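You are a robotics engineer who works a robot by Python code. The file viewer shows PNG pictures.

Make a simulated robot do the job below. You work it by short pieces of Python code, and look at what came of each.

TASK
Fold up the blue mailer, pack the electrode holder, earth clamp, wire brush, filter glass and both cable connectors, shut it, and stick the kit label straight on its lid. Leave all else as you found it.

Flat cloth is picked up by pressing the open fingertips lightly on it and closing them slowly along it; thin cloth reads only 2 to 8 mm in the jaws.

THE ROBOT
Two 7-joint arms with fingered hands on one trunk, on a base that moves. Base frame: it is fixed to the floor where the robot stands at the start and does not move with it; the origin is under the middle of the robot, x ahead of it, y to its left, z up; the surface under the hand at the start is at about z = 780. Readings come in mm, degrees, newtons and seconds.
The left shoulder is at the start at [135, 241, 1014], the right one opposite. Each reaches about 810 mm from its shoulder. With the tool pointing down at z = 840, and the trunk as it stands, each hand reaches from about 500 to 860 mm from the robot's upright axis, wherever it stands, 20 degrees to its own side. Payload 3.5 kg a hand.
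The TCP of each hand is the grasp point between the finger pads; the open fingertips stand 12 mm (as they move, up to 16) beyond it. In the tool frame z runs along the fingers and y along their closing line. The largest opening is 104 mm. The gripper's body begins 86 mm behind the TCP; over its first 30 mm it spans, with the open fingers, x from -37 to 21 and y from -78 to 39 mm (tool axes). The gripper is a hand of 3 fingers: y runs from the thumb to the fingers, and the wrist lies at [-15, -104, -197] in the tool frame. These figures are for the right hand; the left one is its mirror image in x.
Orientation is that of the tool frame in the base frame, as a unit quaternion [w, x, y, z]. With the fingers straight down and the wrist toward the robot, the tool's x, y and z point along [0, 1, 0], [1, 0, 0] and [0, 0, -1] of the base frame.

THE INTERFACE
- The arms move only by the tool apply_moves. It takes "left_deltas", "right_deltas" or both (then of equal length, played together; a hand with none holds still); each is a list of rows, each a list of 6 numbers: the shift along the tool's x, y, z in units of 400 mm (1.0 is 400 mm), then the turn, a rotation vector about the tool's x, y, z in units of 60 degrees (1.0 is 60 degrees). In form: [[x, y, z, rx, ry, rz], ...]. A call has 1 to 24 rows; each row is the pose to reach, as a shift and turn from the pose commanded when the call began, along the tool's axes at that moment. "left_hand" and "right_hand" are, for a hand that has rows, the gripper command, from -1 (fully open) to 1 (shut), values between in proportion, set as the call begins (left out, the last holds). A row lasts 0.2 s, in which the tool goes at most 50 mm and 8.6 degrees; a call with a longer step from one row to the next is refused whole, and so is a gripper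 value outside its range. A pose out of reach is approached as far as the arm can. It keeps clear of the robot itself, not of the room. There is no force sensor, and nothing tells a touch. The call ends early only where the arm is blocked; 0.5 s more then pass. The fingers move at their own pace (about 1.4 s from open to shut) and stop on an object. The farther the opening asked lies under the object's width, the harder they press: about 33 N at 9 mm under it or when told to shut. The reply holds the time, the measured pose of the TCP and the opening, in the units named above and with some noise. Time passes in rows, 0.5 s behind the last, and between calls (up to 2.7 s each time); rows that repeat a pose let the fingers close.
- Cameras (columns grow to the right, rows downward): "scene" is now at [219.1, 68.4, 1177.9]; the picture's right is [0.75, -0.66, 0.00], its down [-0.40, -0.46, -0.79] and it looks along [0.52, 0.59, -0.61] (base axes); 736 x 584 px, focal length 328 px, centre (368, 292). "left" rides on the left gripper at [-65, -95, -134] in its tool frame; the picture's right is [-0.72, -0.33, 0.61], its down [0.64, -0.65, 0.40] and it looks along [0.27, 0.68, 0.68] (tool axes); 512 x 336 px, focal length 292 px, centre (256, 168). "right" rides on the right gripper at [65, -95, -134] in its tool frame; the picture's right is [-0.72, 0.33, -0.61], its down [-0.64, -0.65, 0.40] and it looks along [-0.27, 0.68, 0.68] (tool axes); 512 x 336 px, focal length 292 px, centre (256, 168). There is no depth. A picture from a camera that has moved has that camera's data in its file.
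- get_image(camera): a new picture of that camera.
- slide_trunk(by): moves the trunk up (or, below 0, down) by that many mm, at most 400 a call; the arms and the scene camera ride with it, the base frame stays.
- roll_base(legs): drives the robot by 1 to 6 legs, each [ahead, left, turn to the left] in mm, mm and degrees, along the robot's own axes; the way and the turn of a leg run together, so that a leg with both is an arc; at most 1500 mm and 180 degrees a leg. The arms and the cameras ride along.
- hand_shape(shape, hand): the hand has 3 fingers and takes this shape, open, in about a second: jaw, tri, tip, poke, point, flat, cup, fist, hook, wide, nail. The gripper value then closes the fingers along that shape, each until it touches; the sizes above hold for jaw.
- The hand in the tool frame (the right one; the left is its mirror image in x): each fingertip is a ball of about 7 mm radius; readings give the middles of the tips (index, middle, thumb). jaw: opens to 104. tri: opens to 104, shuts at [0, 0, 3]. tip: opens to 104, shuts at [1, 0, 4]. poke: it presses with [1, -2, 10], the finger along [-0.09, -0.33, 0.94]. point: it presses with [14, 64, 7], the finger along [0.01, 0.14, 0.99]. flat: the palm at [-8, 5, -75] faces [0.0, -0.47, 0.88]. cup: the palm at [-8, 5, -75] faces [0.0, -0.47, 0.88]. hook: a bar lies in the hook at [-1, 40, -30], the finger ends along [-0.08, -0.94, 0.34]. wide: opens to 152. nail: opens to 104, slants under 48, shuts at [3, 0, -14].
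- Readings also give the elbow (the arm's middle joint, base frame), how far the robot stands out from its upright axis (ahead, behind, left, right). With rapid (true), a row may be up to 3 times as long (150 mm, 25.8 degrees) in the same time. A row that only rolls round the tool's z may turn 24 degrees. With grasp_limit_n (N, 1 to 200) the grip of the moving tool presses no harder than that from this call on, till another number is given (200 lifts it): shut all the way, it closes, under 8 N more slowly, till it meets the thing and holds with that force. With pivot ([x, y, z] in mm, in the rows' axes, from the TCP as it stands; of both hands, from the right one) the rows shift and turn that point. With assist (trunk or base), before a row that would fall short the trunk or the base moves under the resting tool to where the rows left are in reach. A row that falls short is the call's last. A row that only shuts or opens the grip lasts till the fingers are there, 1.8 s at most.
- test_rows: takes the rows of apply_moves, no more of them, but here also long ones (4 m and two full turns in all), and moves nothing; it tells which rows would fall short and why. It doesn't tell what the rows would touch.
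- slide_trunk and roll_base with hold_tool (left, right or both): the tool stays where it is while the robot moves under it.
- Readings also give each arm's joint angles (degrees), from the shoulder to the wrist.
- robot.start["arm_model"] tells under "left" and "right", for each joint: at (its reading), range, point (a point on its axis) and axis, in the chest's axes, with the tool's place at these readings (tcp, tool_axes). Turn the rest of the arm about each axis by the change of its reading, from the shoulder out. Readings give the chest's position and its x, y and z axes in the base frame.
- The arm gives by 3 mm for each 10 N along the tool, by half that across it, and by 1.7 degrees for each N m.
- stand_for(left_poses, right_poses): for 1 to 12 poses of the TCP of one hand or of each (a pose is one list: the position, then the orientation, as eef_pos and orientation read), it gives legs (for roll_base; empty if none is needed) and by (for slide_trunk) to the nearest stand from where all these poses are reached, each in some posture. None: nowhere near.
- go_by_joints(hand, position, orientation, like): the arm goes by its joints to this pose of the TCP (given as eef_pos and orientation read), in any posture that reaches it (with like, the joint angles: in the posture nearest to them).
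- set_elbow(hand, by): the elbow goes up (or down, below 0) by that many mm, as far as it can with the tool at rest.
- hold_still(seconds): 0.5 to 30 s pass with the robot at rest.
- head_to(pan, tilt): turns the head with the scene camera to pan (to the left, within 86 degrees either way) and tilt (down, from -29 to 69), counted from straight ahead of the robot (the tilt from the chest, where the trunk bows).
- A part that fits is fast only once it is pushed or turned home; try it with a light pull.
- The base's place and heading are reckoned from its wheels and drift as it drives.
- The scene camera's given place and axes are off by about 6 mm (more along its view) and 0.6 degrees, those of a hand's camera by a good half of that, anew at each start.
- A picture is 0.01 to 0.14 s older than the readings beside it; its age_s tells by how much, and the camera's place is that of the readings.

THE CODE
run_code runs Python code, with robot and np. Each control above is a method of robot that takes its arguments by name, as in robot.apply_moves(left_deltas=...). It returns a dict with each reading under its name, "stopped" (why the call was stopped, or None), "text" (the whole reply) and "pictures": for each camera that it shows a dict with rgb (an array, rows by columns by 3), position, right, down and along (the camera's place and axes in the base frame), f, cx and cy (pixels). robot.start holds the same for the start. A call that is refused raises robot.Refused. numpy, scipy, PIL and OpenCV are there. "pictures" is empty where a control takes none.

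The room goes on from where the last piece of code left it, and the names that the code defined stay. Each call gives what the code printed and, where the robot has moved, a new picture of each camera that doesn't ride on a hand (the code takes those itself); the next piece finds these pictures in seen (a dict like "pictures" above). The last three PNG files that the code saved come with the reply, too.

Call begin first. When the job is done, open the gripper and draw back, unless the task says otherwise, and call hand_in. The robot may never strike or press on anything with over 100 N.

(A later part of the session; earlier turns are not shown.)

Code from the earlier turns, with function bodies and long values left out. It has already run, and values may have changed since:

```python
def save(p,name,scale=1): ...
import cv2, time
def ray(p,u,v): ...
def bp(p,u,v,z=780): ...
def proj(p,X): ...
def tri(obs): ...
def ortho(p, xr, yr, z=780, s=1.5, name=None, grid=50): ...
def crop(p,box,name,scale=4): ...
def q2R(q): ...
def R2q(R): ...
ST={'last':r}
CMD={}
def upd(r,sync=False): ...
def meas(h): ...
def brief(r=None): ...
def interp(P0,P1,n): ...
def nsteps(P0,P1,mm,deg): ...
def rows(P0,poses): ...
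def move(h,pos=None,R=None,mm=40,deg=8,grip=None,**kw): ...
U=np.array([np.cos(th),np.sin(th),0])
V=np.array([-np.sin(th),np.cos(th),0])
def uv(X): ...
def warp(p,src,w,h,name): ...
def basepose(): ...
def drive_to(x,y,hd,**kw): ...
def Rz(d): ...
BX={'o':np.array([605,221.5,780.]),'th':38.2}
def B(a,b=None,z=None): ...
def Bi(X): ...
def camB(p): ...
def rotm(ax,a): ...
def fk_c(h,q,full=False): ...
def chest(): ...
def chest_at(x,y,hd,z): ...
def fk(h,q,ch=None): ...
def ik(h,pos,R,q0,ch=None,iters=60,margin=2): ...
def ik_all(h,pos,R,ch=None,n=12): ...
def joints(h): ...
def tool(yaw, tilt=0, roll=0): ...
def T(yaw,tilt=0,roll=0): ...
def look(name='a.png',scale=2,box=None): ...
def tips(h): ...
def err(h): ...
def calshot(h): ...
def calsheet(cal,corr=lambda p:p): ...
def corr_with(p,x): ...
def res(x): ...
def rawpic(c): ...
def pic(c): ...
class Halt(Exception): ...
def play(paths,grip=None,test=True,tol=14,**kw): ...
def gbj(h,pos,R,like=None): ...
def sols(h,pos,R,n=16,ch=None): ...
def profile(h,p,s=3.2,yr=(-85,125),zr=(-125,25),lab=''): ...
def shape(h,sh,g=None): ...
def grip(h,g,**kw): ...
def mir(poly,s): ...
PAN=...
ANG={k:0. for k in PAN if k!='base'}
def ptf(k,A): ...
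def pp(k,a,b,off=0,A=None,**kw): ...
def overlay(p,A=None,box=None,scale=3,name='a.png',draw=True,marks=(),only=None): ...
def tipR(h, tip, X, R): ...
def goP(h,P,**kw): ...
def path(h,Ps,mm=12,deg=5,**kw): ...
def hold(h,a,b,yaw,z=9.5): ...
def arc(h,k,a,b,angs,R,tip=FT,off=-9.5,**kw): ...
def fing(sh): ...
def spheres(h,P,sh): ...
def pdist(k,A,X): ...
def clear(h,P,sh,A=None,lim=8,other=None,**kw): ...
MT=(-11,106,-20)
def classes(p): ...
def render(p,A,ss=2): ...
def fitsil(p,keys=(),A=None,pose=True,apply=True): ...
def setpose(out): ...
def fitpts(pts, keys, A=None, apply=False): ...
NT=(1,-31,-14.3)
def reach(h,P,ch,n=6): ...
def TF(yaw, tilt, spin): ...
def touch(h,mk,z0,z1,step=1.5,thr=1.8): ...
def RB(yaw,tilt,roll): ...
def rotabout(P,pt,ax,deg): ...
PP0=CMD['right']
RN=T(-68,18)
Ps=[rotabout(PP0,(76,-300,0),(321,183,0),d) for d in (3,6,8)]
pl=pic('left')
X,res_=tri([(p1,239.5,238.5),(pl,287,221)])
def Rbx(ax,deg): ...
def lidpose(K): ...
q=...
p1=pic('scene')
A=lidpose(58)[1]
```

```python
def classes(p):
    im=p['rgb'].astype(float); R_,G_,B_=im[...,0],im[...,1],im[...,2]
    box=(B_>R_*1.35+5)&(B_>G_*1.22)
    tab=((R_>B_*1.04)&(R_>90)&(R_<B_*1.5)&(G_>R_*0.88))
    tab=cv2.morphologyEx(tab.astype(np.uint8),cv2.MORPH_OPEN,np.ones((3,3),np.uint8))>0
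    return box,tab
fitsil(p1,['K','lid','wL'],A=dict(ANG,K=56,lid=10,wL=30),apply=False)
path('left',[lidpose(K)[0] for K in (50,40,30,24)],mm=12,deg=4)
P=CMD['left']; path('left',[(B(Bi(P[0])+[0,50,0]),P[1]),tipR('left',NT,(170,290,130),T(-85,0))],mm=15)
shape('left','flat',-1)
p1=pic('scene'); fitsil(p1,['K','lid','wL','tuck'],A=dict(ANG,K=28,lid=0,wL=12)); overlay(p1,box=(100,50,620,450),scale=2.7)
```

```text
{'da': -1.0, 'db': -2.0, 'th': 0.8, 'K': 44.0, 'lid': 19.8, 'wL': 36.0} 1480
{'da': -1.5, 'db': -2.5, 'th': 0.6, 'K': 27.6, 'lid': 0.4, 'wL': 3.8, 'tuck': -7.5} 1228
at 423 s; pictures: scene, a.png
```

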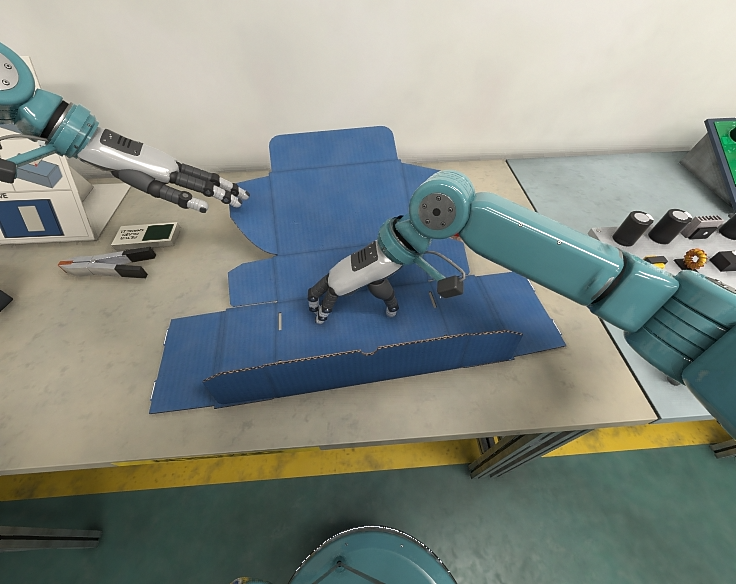

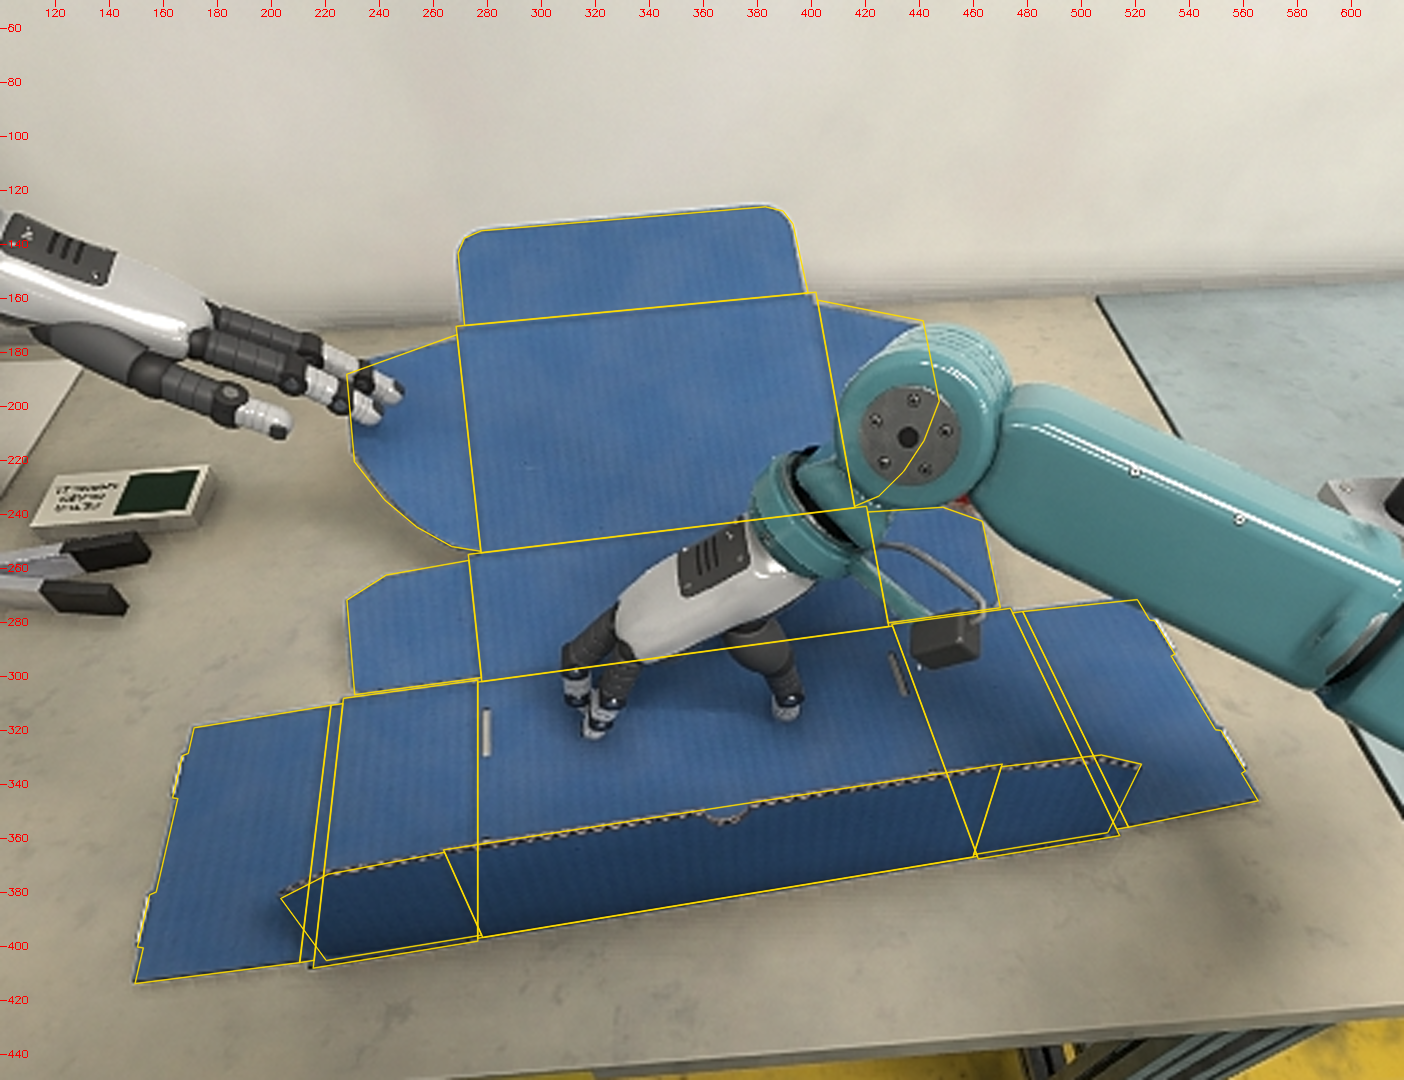

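```python
ANG.update(K=27,lid=0,wL=10,tuck=-2)
def seat(h,sh,k,a,b,R,A,tip,contact,side=-1):
    Rk,t=ptf(k,A); n=Rk[:,2]*side; X=pp(k,a,b,A=A)+n*70; P=tipR(h,tip,X,R); S,names=spheres(h,P,sh)
    th=3.0 if side<0 else 0.
    for it in range(40):
        ds=[(pdist(c,A,S[:,:3])-S[:,3]-th,c) for c in contact]; d,c=min(ds,key=lambda x:x[0].min()); i=d.argmin()
        if d[i]<0.2: break
        S[:,:3]-=n*d[i]; X=X-n*d[i]
    P=tipR(h,tip,X,R); oth={c2:(pdist(c2,A,S[:,:3])-S[:,3]-2).min() for c2 in PAN if c2 not in contact}; oth['table']=(S[:,2]-S[:,3]).min()
    w=min(oth,key=oth.get); Rc,tc=ptf(c,A)
    return P,names[i],c,((S[i,:3]-tc)@Rc)[:2].round(),w,round(oth[w])
x0,y0,hd=ST['last']['robot x, y, heading']; CH=chest_at(x0,y0,hd,1040)
for K in (27,45,65,85,105,128):
    res_=[]
    for yaw in(-80,-90,-100,-110):
      for tl in(0,10,20):
        for sp in(-90,-60,-30,0,30,60,90):
          for af in (150,180,205):
            A=dict(ANG,K=K); o=seat('left','flat','K',af,70,TF(yaw,tl,sp),A,MT,['K','lid'])
            if o[5]>=4 and o[3][0]<215 and o[3][1]<118: res_.append((o[5],yaw,tl,sp,af,o))
    res_.sort(key=lambda x:-min(x[0],12)+0.03*abs(x[1]+80)); print('K',K,len(res_)); n=0
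    for x in res_[:40]:
        q,e=ik('left',*x[5][0],joints('left'),CH)
        if e<1: print('  ',x[:5],x[5][1:],q.round()); n+=1
        if n>=6: break
```

```text
K 27 0
K 45 0
K 65 1
   (4, -110, 0, -60, 150) ('thT', 'lid', array([204., 105.]), 'wL', 4) [ 100.   19.  -85.   22.  130. -113.  -42.]
K 85 22
   (12, -110, 10, -90, 150) ('idxT', 'lid', array([175.,  72.]), 'wL', 12) [  84.   33.  -62.   52.  138. -111.    1.]
   (12, -110, 10, -90, 180) ('idxT', 'lid', array([205.,  72.]), 'wL', 12) [  87.   34.  -62.   54.  141. -111.    4.]
   (14, -110, 20, -90, 150) ('midT', 'K', array([150.,  70.]), 'wL', 14) [  87.   32.  -78.   44.  154. -112.  -12.]
   (14, -110, 20, -90, 180) ('midT', 'lid', array([180.,  70.]), 'wL', 14) [  90.   34.  -77.   47.  156. -111.   -8.]
   (14, -110, 20, -90, 205) ('midT', 'lid', array([205.,  70.]), 'wL', 14) [  92.   35.  -78.   49.  158. -111.   -5.]
   (11, -110, 0, -90, 150) ('idxT', 'lid', array([175.,  68.]), 'wL', 11) [  88.   35.  -62.   58.  133. -109.    9.]
K 105 54
   (16, -90, 0, -90, 150) ('midT', 'K', array([150.,  70.]), 'wL', 16) [ 66.  50. -41.  96. 128. -85.  32.]
   (16, -90, 0, -90, 180) ('midT', 'lid', array([180.,  70.]), 'wL', 16) [ 68.  52. -40.  99. 130. -85.  36.]
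   (16, -90, 0, -90, 205) ('midT', 'lid', array([205.,  70.]), 'wL', 16) [ 70.  52. -40. 101. 131. -85.  40.]
   (13, -90, 10, -90, 150) ('midT', 'K', array([150.,  70.]), 'wL', 13) [ 59.  50. -38.  93. 133. -83.  21.]
   (13, -90, 10, -90, 180) ('midT', 'lid', array([180.,  70.]), 'wL', 13) [ 61.  52. -37.  97. 135. -82.  25.]
   (13, -90, 10, -90, 205) ('midT', 'lid', array([205.,  70.]), 'wL', 13) [ 62.  53. -37. 100. 137. -81.  28.]
K 128 97
   (16, -80, 0, -90, 150) ('midT', 'K', array([150.,  70.]), 'wL', 16) [ 56.  60. -39. 114. 126. -67.  39.]
   (16, -80, 0, -90, 180) ('midT', 'lid', array([180.,  70.]), 'wL', 16) [ 57.  63. -38. 119. 128. -65.  43.]
   (16, -80, 0, -90, 205) ('midT', 'lid', array([205.,  70.]), 'wL', 16) [ 58.  66. -37. 123. 130. -64.  46.]
   (18, -80, 0, -60, 150) ('midT', 'K', array([150.,  70.]), 'wL', 18) [ 61.  59. -40. 116. 115. -73.  21.]
   (18, -80, 0, -60, 180) ('midT', 'lid', array([180.,  70.]), 'wL', 18) [ 62.  62. -39. 121. 117. -72.  25.]
   (18, -80, 0, -60, 205) ('midT', 'lid', array([205.,  70.]), 'wL', 18) [ 64.  64. -38. 125. 118. -72.  29.]
at 423 s; pictures: none, as the robot has not moved
```

```python
print(uv(BX['o']),BX['th'])
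P=200*U+60*V; CH=chest_at(P[0],P[1],6,1060)
for K in (27,40,55,70,85):
    res_=[]
    for yaw in(-90,-100,-110):
      for tl in(10,20,28):
        for sp in(-90,-60,-30,0,30,60):
          for af in (150,180,205):
            A=dict(ANG,K=K,wL=20); o=seat('left','flat','K',af,85,TF(yaw,tl,sp),A,MT,['K','lid'])
            if o[5]>=0 and o[3][0]<225 and o[3][1]<121: res_.append((o[5],yaw,tl,sp,af,o))
    res_.sort(key=lambda x:-min(x[0],12)+0.03*abs(x[1]+80)); print('K',K,len(res_)); n=0
    for x in res_[:40]:
        q,e=ik('left',*x[5][0],joints('left'),CH)
        if e<1: print('  ',x[:5],x[5][1:],q.round()); n+=1
        if n>=8: break
for P_ in [(B(0,0,6),T(85)),(B(-30,0,6),T(85)),tipR('right',MT,(-10,-105,10),T(90,-10))]: print(ik('right',*P_,joints('right'),CH))
```

```text
[648.  -7. 780.] 30.400000000000002
K 27 0
K 40 4
   (2, -110, 28, 0, 205) ('idxT', 'lid', array([191., 103.]), 'wL', 2) [ 62.  46. -33.  56. 120. -91. -90.]
   (1, -110, 28, 30, 180) ('idxT', 'K', array([161., 102.]), 'table', 1) [  46.   52.  -24.   76.  123.  -72. -114.]
   (1, -110, 28, 30, 205) ('idxT', 'lid', array([186., 102.]), 'wL', 1) [  51.   51.  -25.   71.  122.  -75. -113.]
   (0, -110, 10, -90, 150) ('thT', 'lid', array([203., 120.]), 'table', 0) [  78.   40.  -66.   34.  139. -113.  -17.]
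K 55 8
   (3, -110, 28, 30, 205) ('idxT', 'lid', array([187., 102.]), 'wL', 3) [  48.   55.  -24.   79.  124.  -72. -108.]
   (3, -110, 28, 60, 205) ('midT', 'lid', array([205.,  85.]), 'wL', 3) [  37.   54.  -14.   86.  127.  -62. -137.]
   (2, -110, 20, 0, 180) ('idxT', 'lid', array([171., 102.]), 'wL', 2) [ 58.  54. -33.  75. 117. -85. -80.]
   (2, -110, 20, 30, 205) ('idxT', 'lid', array([188., 103.]), 'wL', 2) [  52.   58.  -27.   83.  118.  -72. -102.]
   (2, -110, 28, 0, 205) ('idxT', 'lid', array([195., 103.]), 'wL', 2) [ 59.  51. -31.  67. 122. -88. -84.]
   (2, -110, 28, 30, 180) ('idxT', 'K', array([162., 102.]), 'eKL', 2) [  43.   55.  -23.   82.  124.  -70. -110.]
   (1, -110, 10, -90, 150) ('thT', 'lid', array([212., 120.]), 'wL', 1) [  69.   45.  -45.   52.  131. -112.   -3.]
K 70 20
   (10, -110, 28, -90, 180) ('idxT', 'lid', array([203.,  95.]), 'wL', 10) [  63.   47.  -46.   56.  149. -111.   -9.]
   (8, -110, 28, -90, 150) ('idxT', 'lid', array([173.,  95.]), 'table', 8) [  59.   45.  -42.   55.  145. -111.  -11.]
   (5, -110, 20, -90, 150) ('idxT', 'lid', array([174.,  92.]), 'wL', 5) [  59.   48.  -39.   62.  139. -109.   -4.]
   (5, -110, 20, -90, 180) ('idxT', 'lid', array([204.,  92.]), 'wL', 5) [  64.   49.  -42.   61.  143. -109.   -1.]
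   (5, -110, 28, 30, 205) ('idxT', 'lid', array([189., 102.]), 'wL', 5) [  44.   59.  -21.   88.  125.  -69. -105.]
   (4, -100, 28, -90, 150) ('idxT', 'lid', array([172.,  95.]), 'wL', 4) [ 45.  52. -33.  71. 147. -97.  -8.]
   (4, -100, 28, -90, 180) ('idxT', 'lid', array([202.,  95.]), 'wL', 4) [ 48.  53. -32.  72. 148. -97.  -4.]
   (4, -110, 28, 60, 180) ('idxT', 'K', array([159.,  99.]), 'wL', 4) [  27.   57.  -11.   95.  130.  -56. -138.]
K 85 49
   (14, -110, 20, -90, 150) ('midT', 'K', array([150.,  85.]), 'wL', 14) [  55.   52.  -38.   72.  142. -104.   -1.]
   (14, -110, 20, -90, 180) ('midT', 'lid', array([180.,  85.]), 'wL', 14) [  57.   54.  -37.   74.  145. -103.    3.]
   (14, -110, 20, -90, 205) ('midT', 'lid', array([205.,  85.]), 'wL', 14) [  59.   55.  -37.   76.  146. -103.    6.]
   (14, -110, 28, -90, 150) ('midT', 'K', array([150.,  85.]), 'wL', 14) [  52.   48.  -37.   66.  145. -107.   -8.]
   (14, -110, 28, -90, 180) ('midT', 'lid', array([180.,  85.]), 'wL', 14) [  54.   51.  -37.   70.  148. -106.   -3.]
   (14, -110, 28, -90, 205) ('midT', 'lid', array([205.,  85.]), 'wL', 14) [  56.   52.  -36.   72.  150. -105.    0.]
   (10, -110, 10, -90, 150) ('idxT', 'lid', array([175.,  87.]), 'wL', 10) [  59.   55.  -40.   78.  138. -101.    7.]
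   (10, -110, 10, -90, 180) ('idxT', 'lid', array([205.,  87.]), 'wL', 10) [  61.   56.  -39.   79.  140. -102.   11.]
(array([ 79.4,  11.6, -69.6,  92.7,  85.3, -74.2, -36.8]), np.float64(0.15500241654681032))
(array([ 77.8,  15.2, -70.1, 101.2,  83.7, -73.8, -31.9]), np.float64(0.0016772127743315613))
(array([ 83.1,  33.8, -66.1,  91.5,  94.6, -87.4, -60.9]), np.float64(0.011101003742934061))
at 423 s; pictures: none, as the robot has not moved
```

```python
c=Bi(CMD['right'][0]); move('right',B(c[0],c[1],25),mm=5); move('right',B(-20,-20,160))
path('left',[tipR('left',MT,(60,280,190),T(-80,-5))],mm=35)
P=190*U+50*V; drive_to(P[0],P[1],8); upd(robot.slide_trunk(by=-30),True); upd(robot.head_to(pan=10,tilt=45))
move('right',B(-5,-10,130),T(85)); move('right',B(-5,-10,22)); move('right',B(-5,-10,5),mm=5); print(err('right'))
p1=pic('scene'); fitsil(p1,['K','lid','wL']); overlay(p1,scale=2)
def wingpush(K,spin=None,yaw=-82):
    A=dict(ANG,K=K,lid=np.clip(0.5*(K-27),0,13)); R=Rbx((0,-1,0),min(K+A['lid'],55) if spin is None else spin)@T(yaw,20)
    return seat('left','flat','wL',255,142,R,A,MT,['wL','lid']),A
q=joints('left')
for K in (27,40,55,70,85):
    o,A=wingpush(K); q,e=ik('left',*o[0],q); print(K,o[1:],q.round(),round(e,1),'|',clear('right',CMD['right'],-1,A,lim=25))
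```

```text
(array([-0.2,  0.8,  7.2]), array([ 1. , -0.6, -0.4]))
{'da': 50.0, 'db': 51.0, 'th': 15.3, 'K': 26.2, 'lid': -2.6, 'wL': 9.2} 2023
27 ('midP', 'wL', array([248., 193.]), 'table', 27) [ 137.   96. -145.   95.  162.  -25. -119.] 1.3 | base:idxT:-8 F:palm:-6 eFR:thM:21 SR:thT:25 table:midT:-6
40 ('midP', 'wL', array([248., 193.]), 'eKL', 33) [ 140.  109. -139.  108.  145.  -17. -123.] 0.0 | base:idxT:-8 F:palm:-6 eFR:thM:21 SR:thT:25 table:midT:-6
55 ('idxP', 'wL', array([230., 196.]), 'eKL', 35) [ 131.  115. -127.  119.  137.  -13. -122.] 0.3 | base:idxT:-8 F:palm:-6 eFR:thM:21 SR:thT:25 table:midT:-6
70 ('idxP', 'wL', array([237., 197.]), 'eKL', 43) [ 119.  119. -116.  128.  134.  -10. -115.] 0.0 | base:idxT:-8 F:palm:-6 eFR:thM:21 SR:thT:25 table:midT:-6
85 ('thT', 'wL', array([218., 196.]), 'eKL', 53) [ 111.  123. -109.  135.  132.   -8. -112.] 0.0 | base:idxT:-8 F:palm:-6 eFR:thM:21 SR:thT:25 table:midT:-6
at 438 s; pictures: scene, a.png
```

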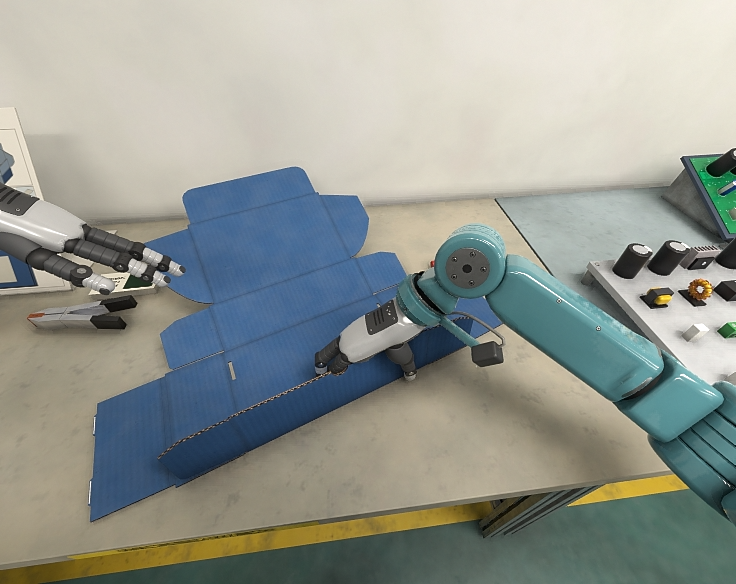

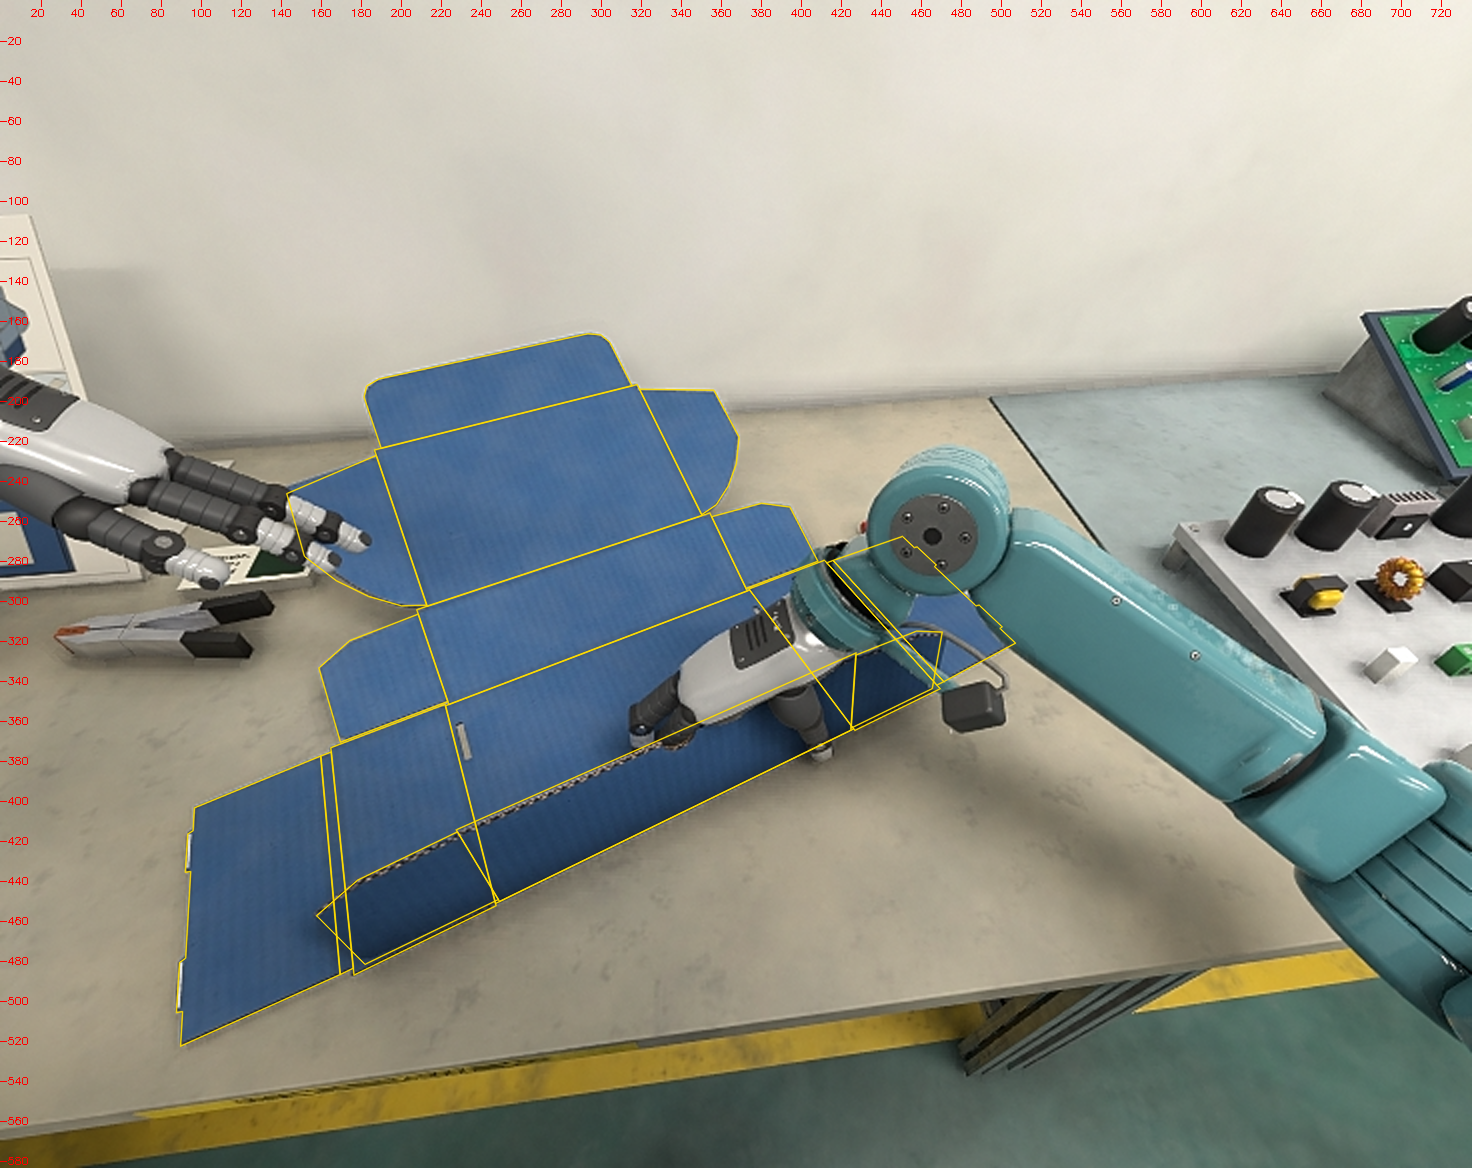

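```python
print(tips('right'),uv(BX['o']),BX['th'])
RL=T(-90,-15)
P=tipR('left',MT,(0,90,10),RL); print(clear('left',P,'flat',other=(CMD['right'],-1)),ik('left',*P,joints('left')))
path('left',[tipR('left',MT,(0,100,150),RL),tipR('left',MT,(0,90,25),RL)],mm=30,deg=8); goP('left',tipR('left',MT,(0,90,7),RL),mm=5); print(err('left'),ST['last']['left_fingertips'])
move('right',CMD['right'][0]+[0,0,20],mm=8); move('right',CMD['right'][0]+[0,0,110],mm=20)
p1=pic('scene'); fitsil(p1,['K','lid','wL']); overlay(p1,scale=2)
```

```text
[[-52.8  13.   10.2]
 [-38.1   8.2  10. ]
 [-91.4 -99.4  10.2]] [692.  49. 780.] 45.7
base:midT:-0 table:midT:3 (array([ 25.8,  88.6, -20.2, 142. ,  81.5, -63. ,   0.6]), np.float64(2.397628845834746))
(array([ 1.3, -0.1,  1.6]), array([-0.2, -0. ,  0.2])) [[-11.9, 95.7, -24.3], [11.2, 107.0, -20.4], [-39.9, 57.1, -47.0]]
{'da': 3.8, 'db': -1.0, 'th': 1.5, 'K': 26.2, 'lid': -3.0, 'wL': 14.1} 3654
at 449 s; pictures: scene, a.png
```

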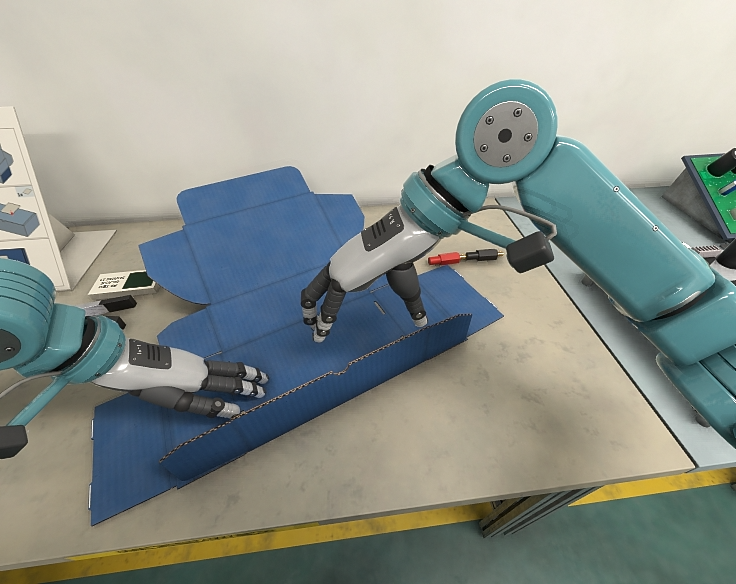

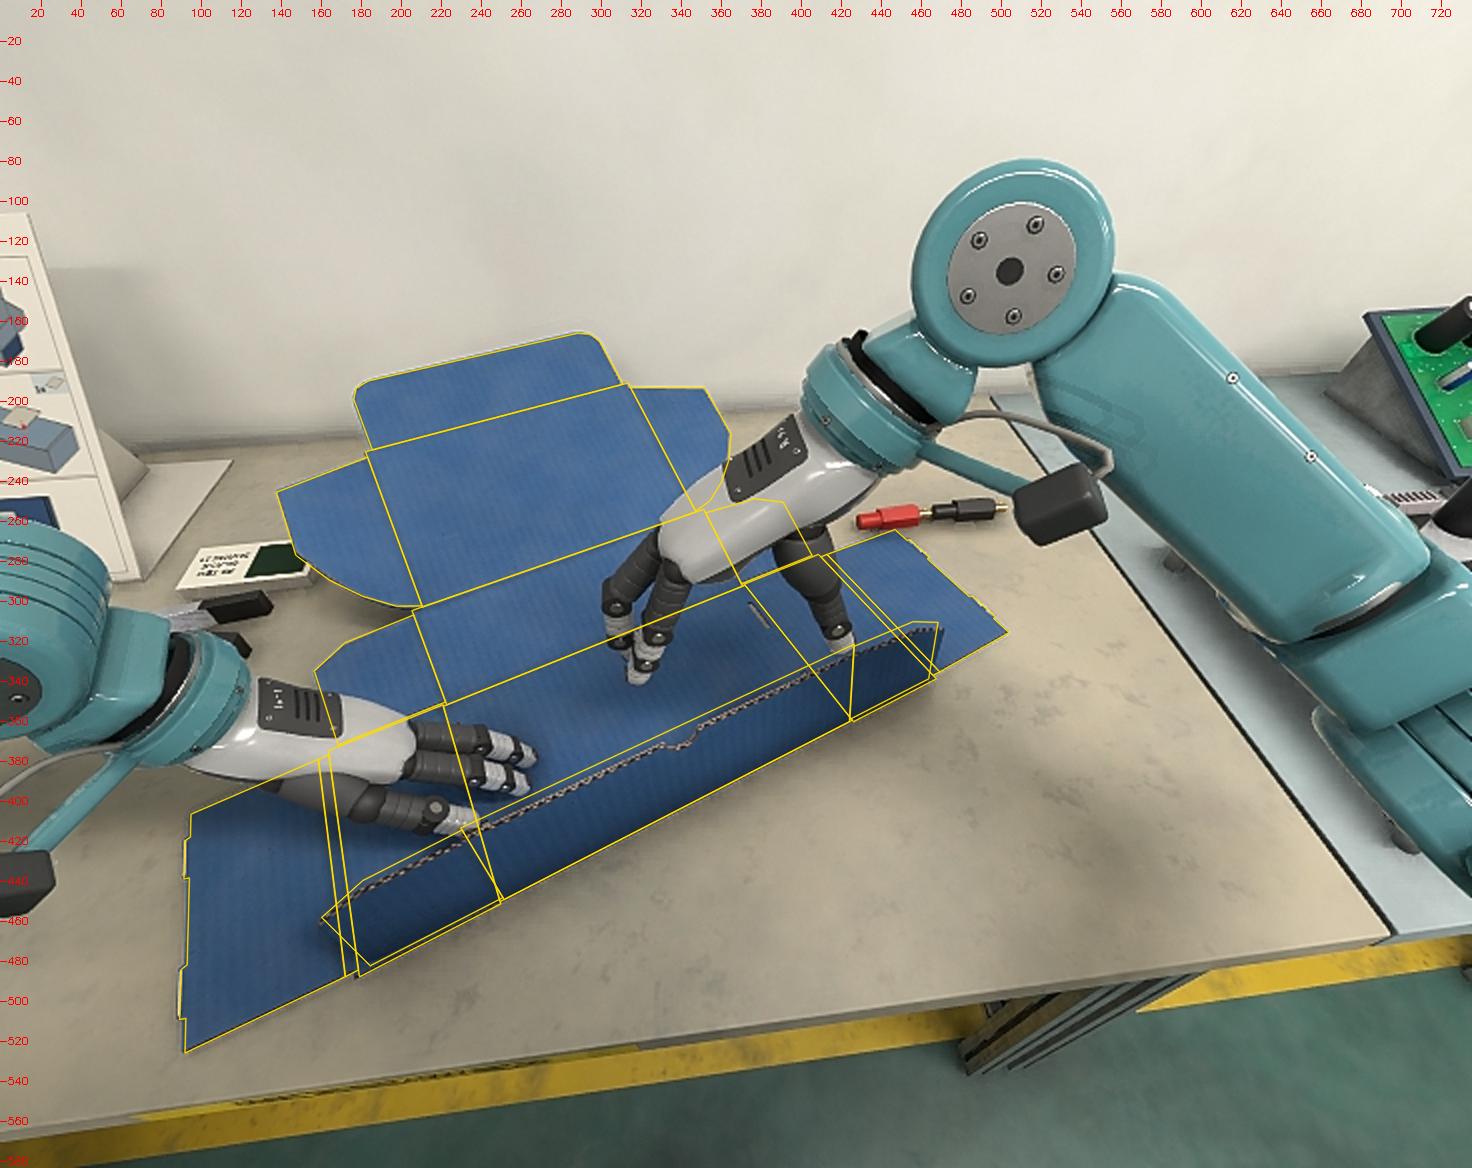

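```python
ANG.update(F=92,lid=-2)
PH=(B(0,-40,5),T(85)); print(clear('right',PH,-1,other=(CMD['left'],'flat')))
move('right',B(0,-40,130),T(85)); move('right',B(0,-40,22)); goP('right',(B(0,-40,7),T(85)),mm=5); print(err('right'))
path('left',[tipR('left',MT,(10,100,60),RL),tipR('left',MT,(30,200,170),T(-90,-10))],mm=25)
def dragto(h,u_,v_,th,mm=8):
    o2=u_*U+v_*V+[0,0,780]; Rr=Rz(th-BX['th']); P=CMD[h]; P2=(o2+Rr@(P[0]-BX['o']),Rr@P[1])
    goP(h,P2,mm=mm,deg=2); BX['o']=o2; BX['th']=th
dragto('right',655,5,34)
p1=pic('scene'); fitsil(p1,['K','lid','wL']); overlay(p1,scale=2); print(uv(BX['o']),BX['th'],tips('right'))
```

```text
base:thT:-8 table:midT:-6
(array([0.1, 0.1, 5.6]), array([ 1.3, -0.2, -0.1]))
{'da': 41.0, 'db': 32.2, 'th': 12.6, 'K': 23.6, 'lid': 0.2, 'wL': 14.8} 1892
[690.  44. 780.] 46.6 [[ -40.8   -3.4   11. ]
 [ -24.6   -5.8   10. ]
 [ -71.1 -113.9    9.7]]
at 458 s; pictures: scene, a.png
```

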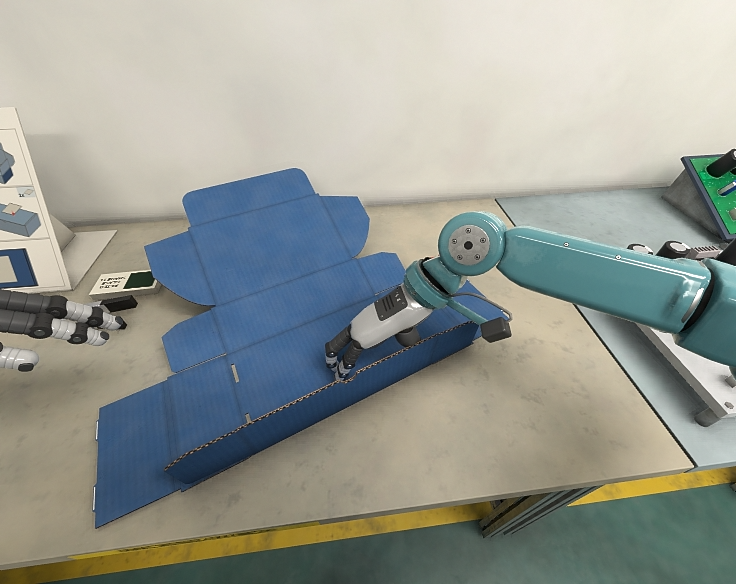

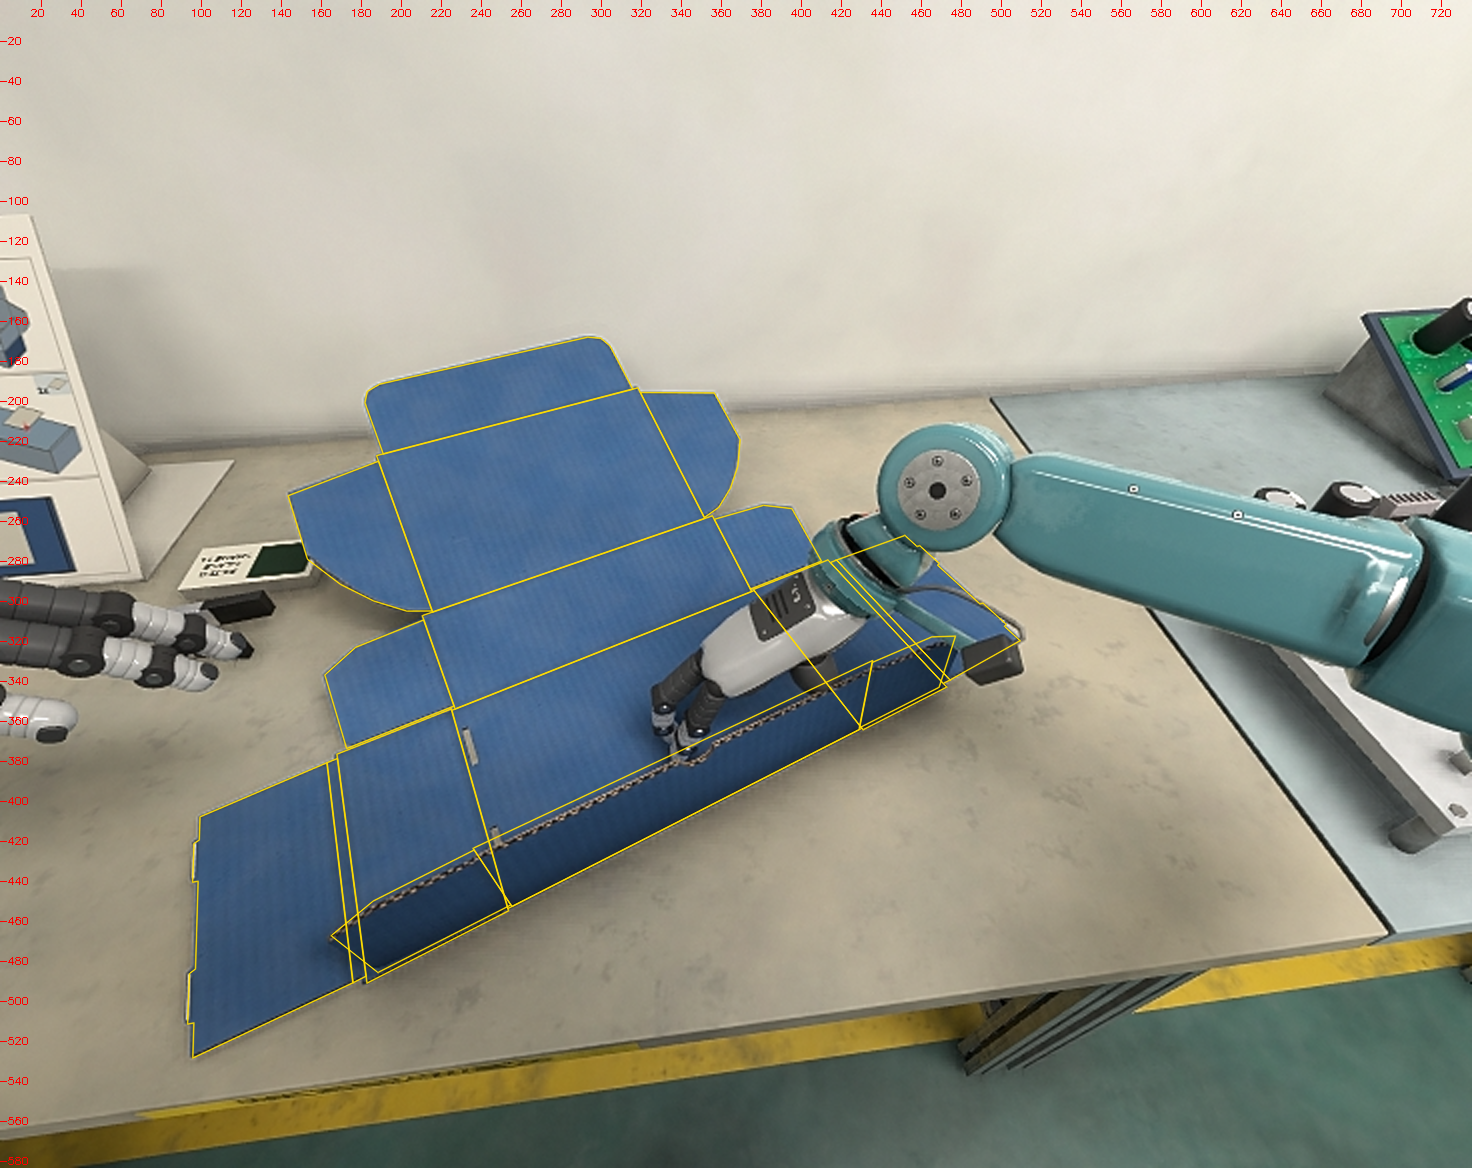

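```python
c=Bi(CMD['right'][0]); move('right',B(c[0],c[1],12),mm=3); move('right',B(-5,-20,12),T(85),mm=8,deg=2); move('right',B(-5,-20,5),mm=4); print(err('right'))
p1=pic('scene'); ANG.update(F=88); fitsil(p1,['K','lid','wL'])
OBS_={}
for nm,a,z in [('clamp h1',(125,320),25),('clamp h2',(136,300),25),('clamp tip',(28,317),20),('filter',(157,272),20),('filter2',(90,294),20),('card',(68,290),0)]: OBS_[nm]=bp(p1,*a,780+z); print(nm,Bi(OBS_[nm]))
def wingpush(K,spin,yaw,tl,af=250,bf=140,wL=22):
    A=dict(ANG,K=K,lid=np.clip(0.5*(K-25),0,13),wL=wL); R=Rbx((0,-1,0),spin)@T(yaw,tl)
    return seat('left','flat','wL',af,bf,R,A,MT,['wL','lid']),A
q=joints('left')
for K,spin,yaw,tl in [(25,10,-105,20),(40,25,-105,20),(55,35,-108,22),(70,40,-110,22),(85,45,-110,22)]:
    o,A=wingpush(K,spin,yaw,tl); q,e=ik('left',*o[0],q); S_,n_=spheres('left',o[0],'flat'); print(K,o[1:],q.round(),round(e,1),'|',clear('right',CMD['right'],-1,A,lim=25), S_[n_.index('flange')],S_[n_.index('cam')],S_[n_.index('wrist')])
```

```text
(array([1. , 1. , 7.3]), array([ 1.4, -0.7,  0.2]))
{'da': -0.5, 'db': 0.0, 'th': 0.0, 'K': 23.2, 'lid': 0.2, 'wL': 18.2} 1424
clamp h1 [205.5 256.   25. ]
clamp h2 [245.6 238.8  25. ]
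clamp tip [293.9 396.3  20. ]
filter [312.5 203.5  20. ]
filter2 [306.1 310.2  20. ]
card [365.7 357.7   0. ]
25 ('idxT', 'wL', array([232., 157.]), 'eKL', 59) [  70.   76.  -63.   64.  143.  -70. -101.] 0.1 | base:thT:-8 table:midT:-6 [282.7 340.9 132.8  38. ] [214.6 382.3 106.3  24. ] [288.6 390.6 176.4  50. ]
40 ('idxT', 'wL', array([233., 158.]), 'eKL', 62) [  68.   91.  -62.   88.  143.  -54. -104.] 0.0 | base:thT:-8 table:midT:-6 [236.2 341.7 187.4  38. ] [177.2 383.2 144.3  24. ] [230.5 391.4 231.1  50. ]
55 ('idxT', 'wL', array([235., 160.]), 'tuck', 67) [  69.  100.  -61.  101.  143.  -47. -108.] 0.1 | base:thT:-8 table:midT:-6 [196.9 340.7 223.6  38. ] [148.4 385.4 171.4  24. ] [187.3 391.  265.8  50. ]
70 ('idxT', 'wL', array([238., 161.]), 'tuck', 67) [  70.  107.  -60.  113.  142.  -43. -107.] 0.0 | base:thT:-8 table:midT:-6 [156.5 338.9 247.3  38. ] [114.  385.9 192.1  24. ] [144.5 388.5 289.7  50. ]
85 ('idxT', 'wL', array([240., 162.]), 'tuck', 68) [  72.  116.  -63.  125.  142.  -35. -109.] 0.0 | base:thT:-8 lid:wrist:19 tuck:wrist:25 wR:wrist:19 table:midT:-6 [107.3 339.5 256.3  38. ] [ 69.8 386.6 197.6  24. ] [ 91.7 389.2 297.4  50. ]
at 465 s; pictures: scene
```

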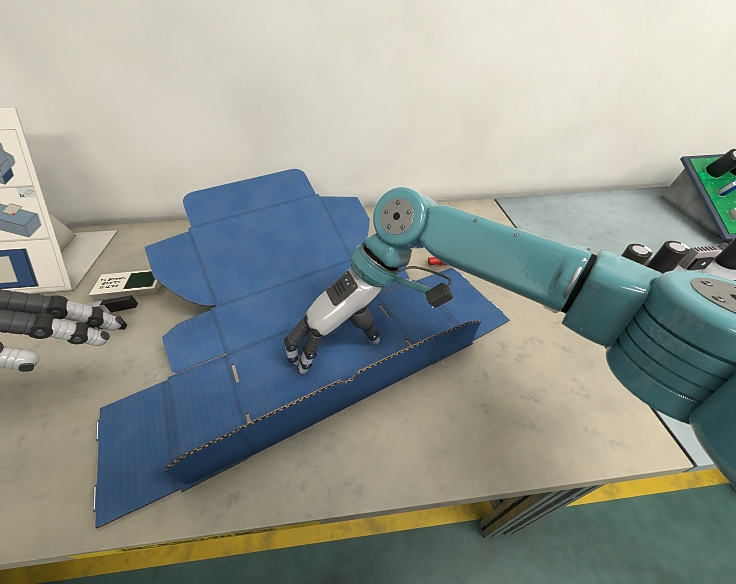

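```python
plan=[(25,10,-105,20),(40,25,-105,20),(55,35,-108,22),(70,40,-110,22),(85,45,-110,22)]
Ps=[wingpush(*x,bf=135)[0][0] for x in plan]
P0=(Ps[0][0]+[0,0,-8],Ps[0][1]); Pa=(B(Bi(P0[0])+[-5,85,10]),P0[1])
print(clear('left',P0,'flat',lim=15),'|',clear('left',Pa,'flat',lim=30))
path('left',[(B(Bi(Pa[0])+[-60,10,70]),Pa[1]),Pa],mm=25,deg=7)
p1=pic('scene'); overlay(p1,box=(0,130,400,430),scale=3,name='b.png')
path('left',[P0]+Ps[:3],mm=10,deg=4)
p1=pic('scene'); o=fitsil(p1,['K','lid','wL'],A=dict(ANG,K=55,lid=10,wL=20),apply=False); overlay(p1,dict(ANG,**o),scale=2)
```

```text
lid:midT:9 wL:idxP:2 | wL:midT:29
{'da': 0.0, 'db': 0.0, 'th': 0.0, 'K': 55.0, 'lid': 5.5, 'wL': 28.6} 1388
at 473 s; pictures: scene, b.png, a.png
```

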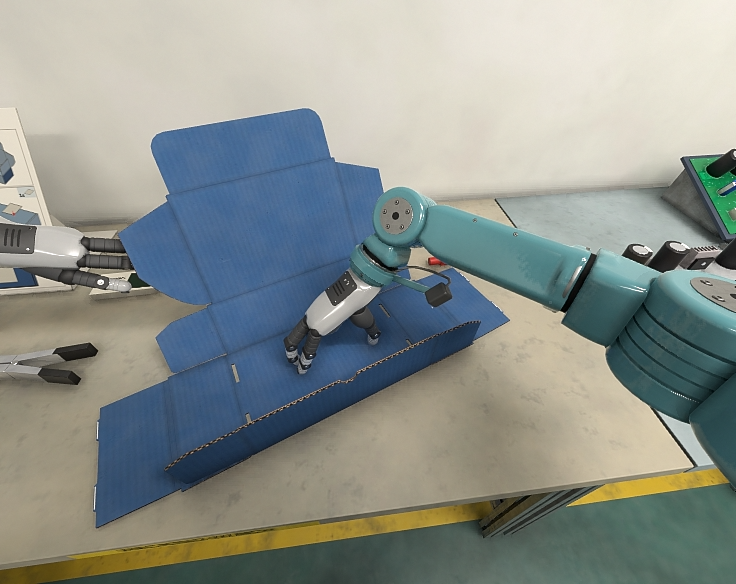

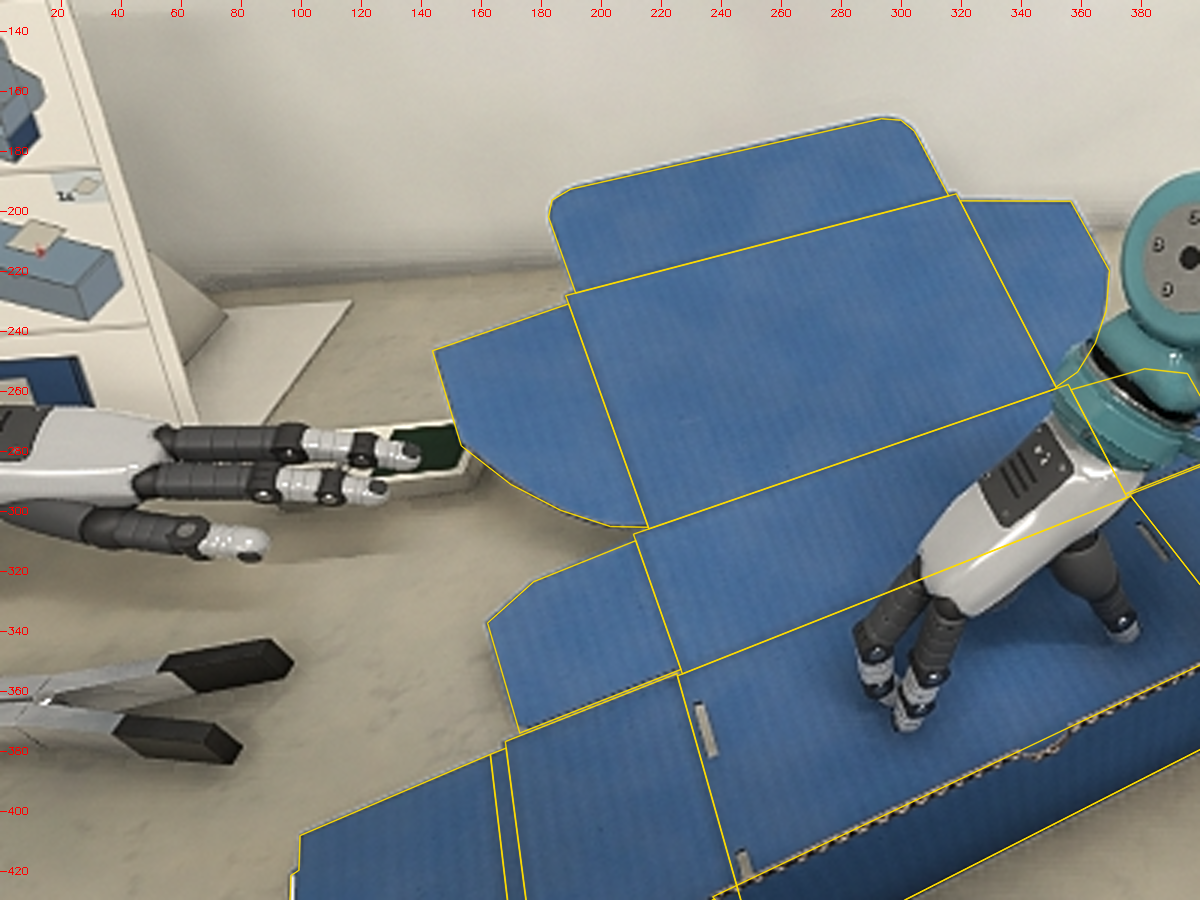

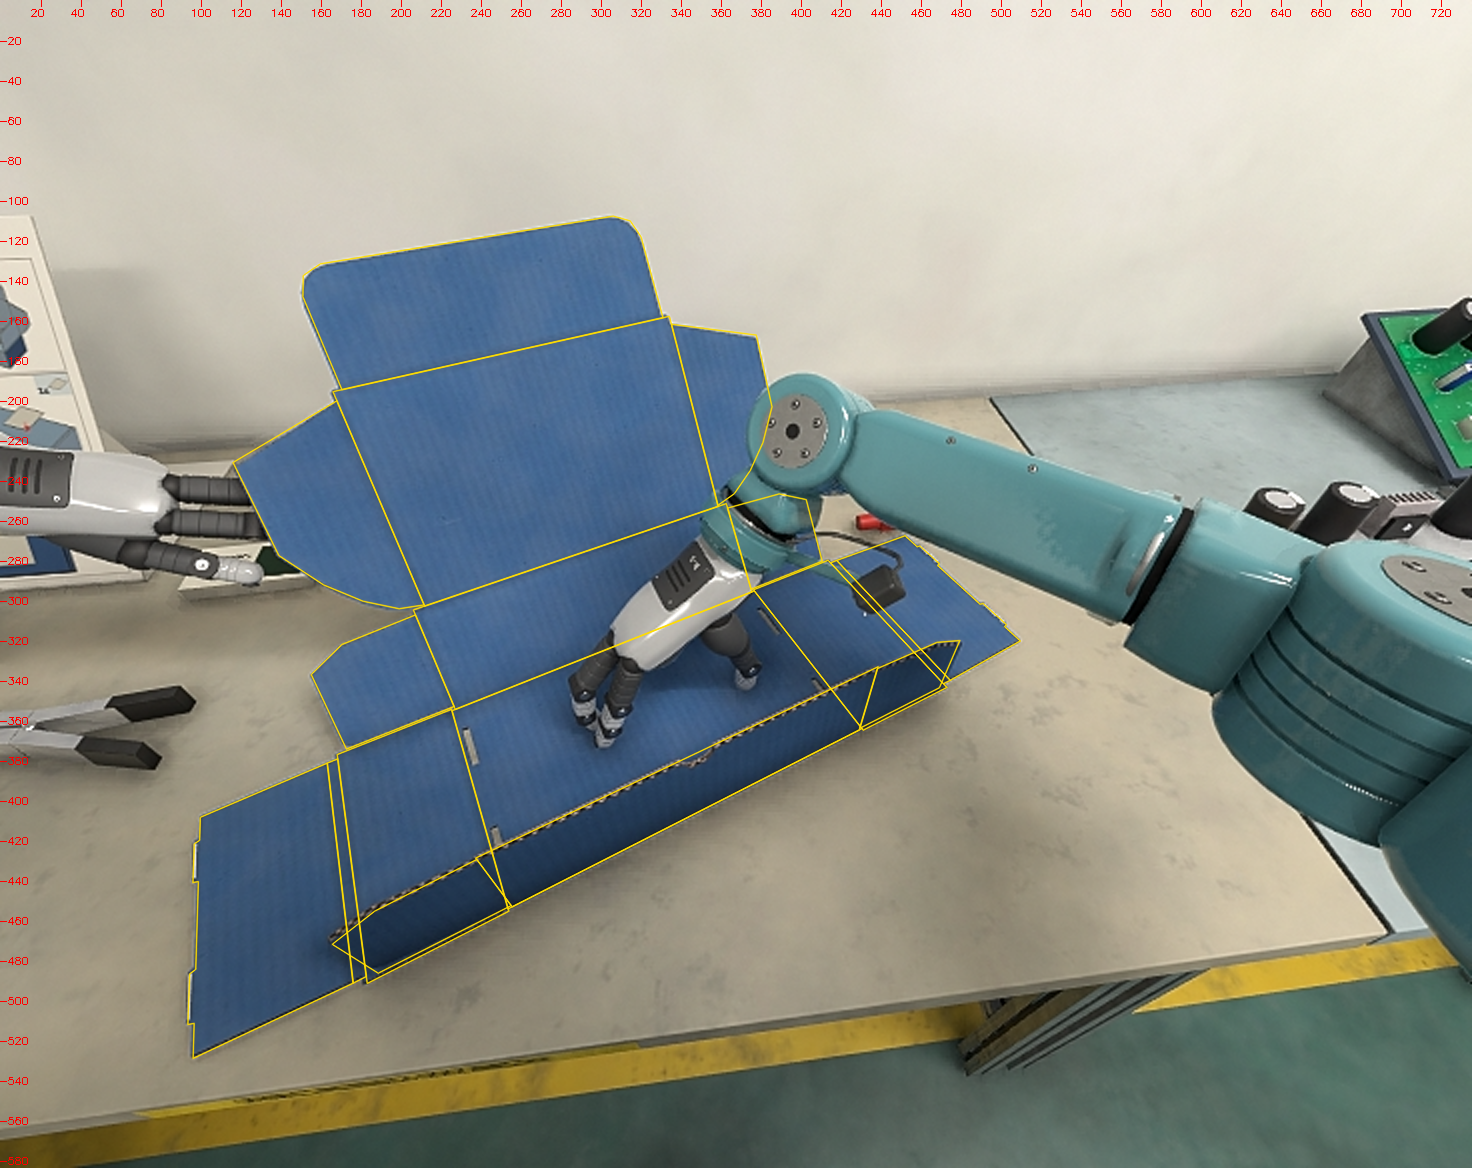

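```python
brief(); print([Bi(x).round() for x in fk('left',joints('left'))[2]], ST['last']['chest position'])
print(Bi(bp(p1,81,378,805)),Bi(bp(p1,97,350,805)))
upd(robot.head_to(pan=55,tilt=35)); p2=look('a.png',2)
save(pic('left'),'b.png',2)
```

```text
t=472.4 stop=None base=[152.9, 116.9, 7.5]
 left: [596.2, 632.9, 887.4] q=[0.017, 0.938, 0.184, 0.294] w=96.0 flat j=[78.7, 97.9, -69.0, 101.2, 139.5, -47.7, -104.7] el=[188.3, 671.5, 1071.2]
 right: [624.9, 300.8, 793.5] q=[0.0, -0.358, 0.934, 0.016] w=92.9 jaw j=[93.6, -1.8, -84.7, 61.6, 111.7, -71.4, -67.6] el=[590.3, -27.7, 997.7]
[array([-259.,  260.,  277.]), array([-217.,  312.,  277.]), array([-169.,  389.,  283.]), array([-34., 553., 293.]), array([ 51., 514., 285.]), array([189., 386., 264.]), array([194., 342., 233.])] [251.1, 133.0, 1062.7]
[118.7 311.4  25. ] [161.1 293.5  25. ]
at 479 s; pictures: scene, a.png, b.png
```

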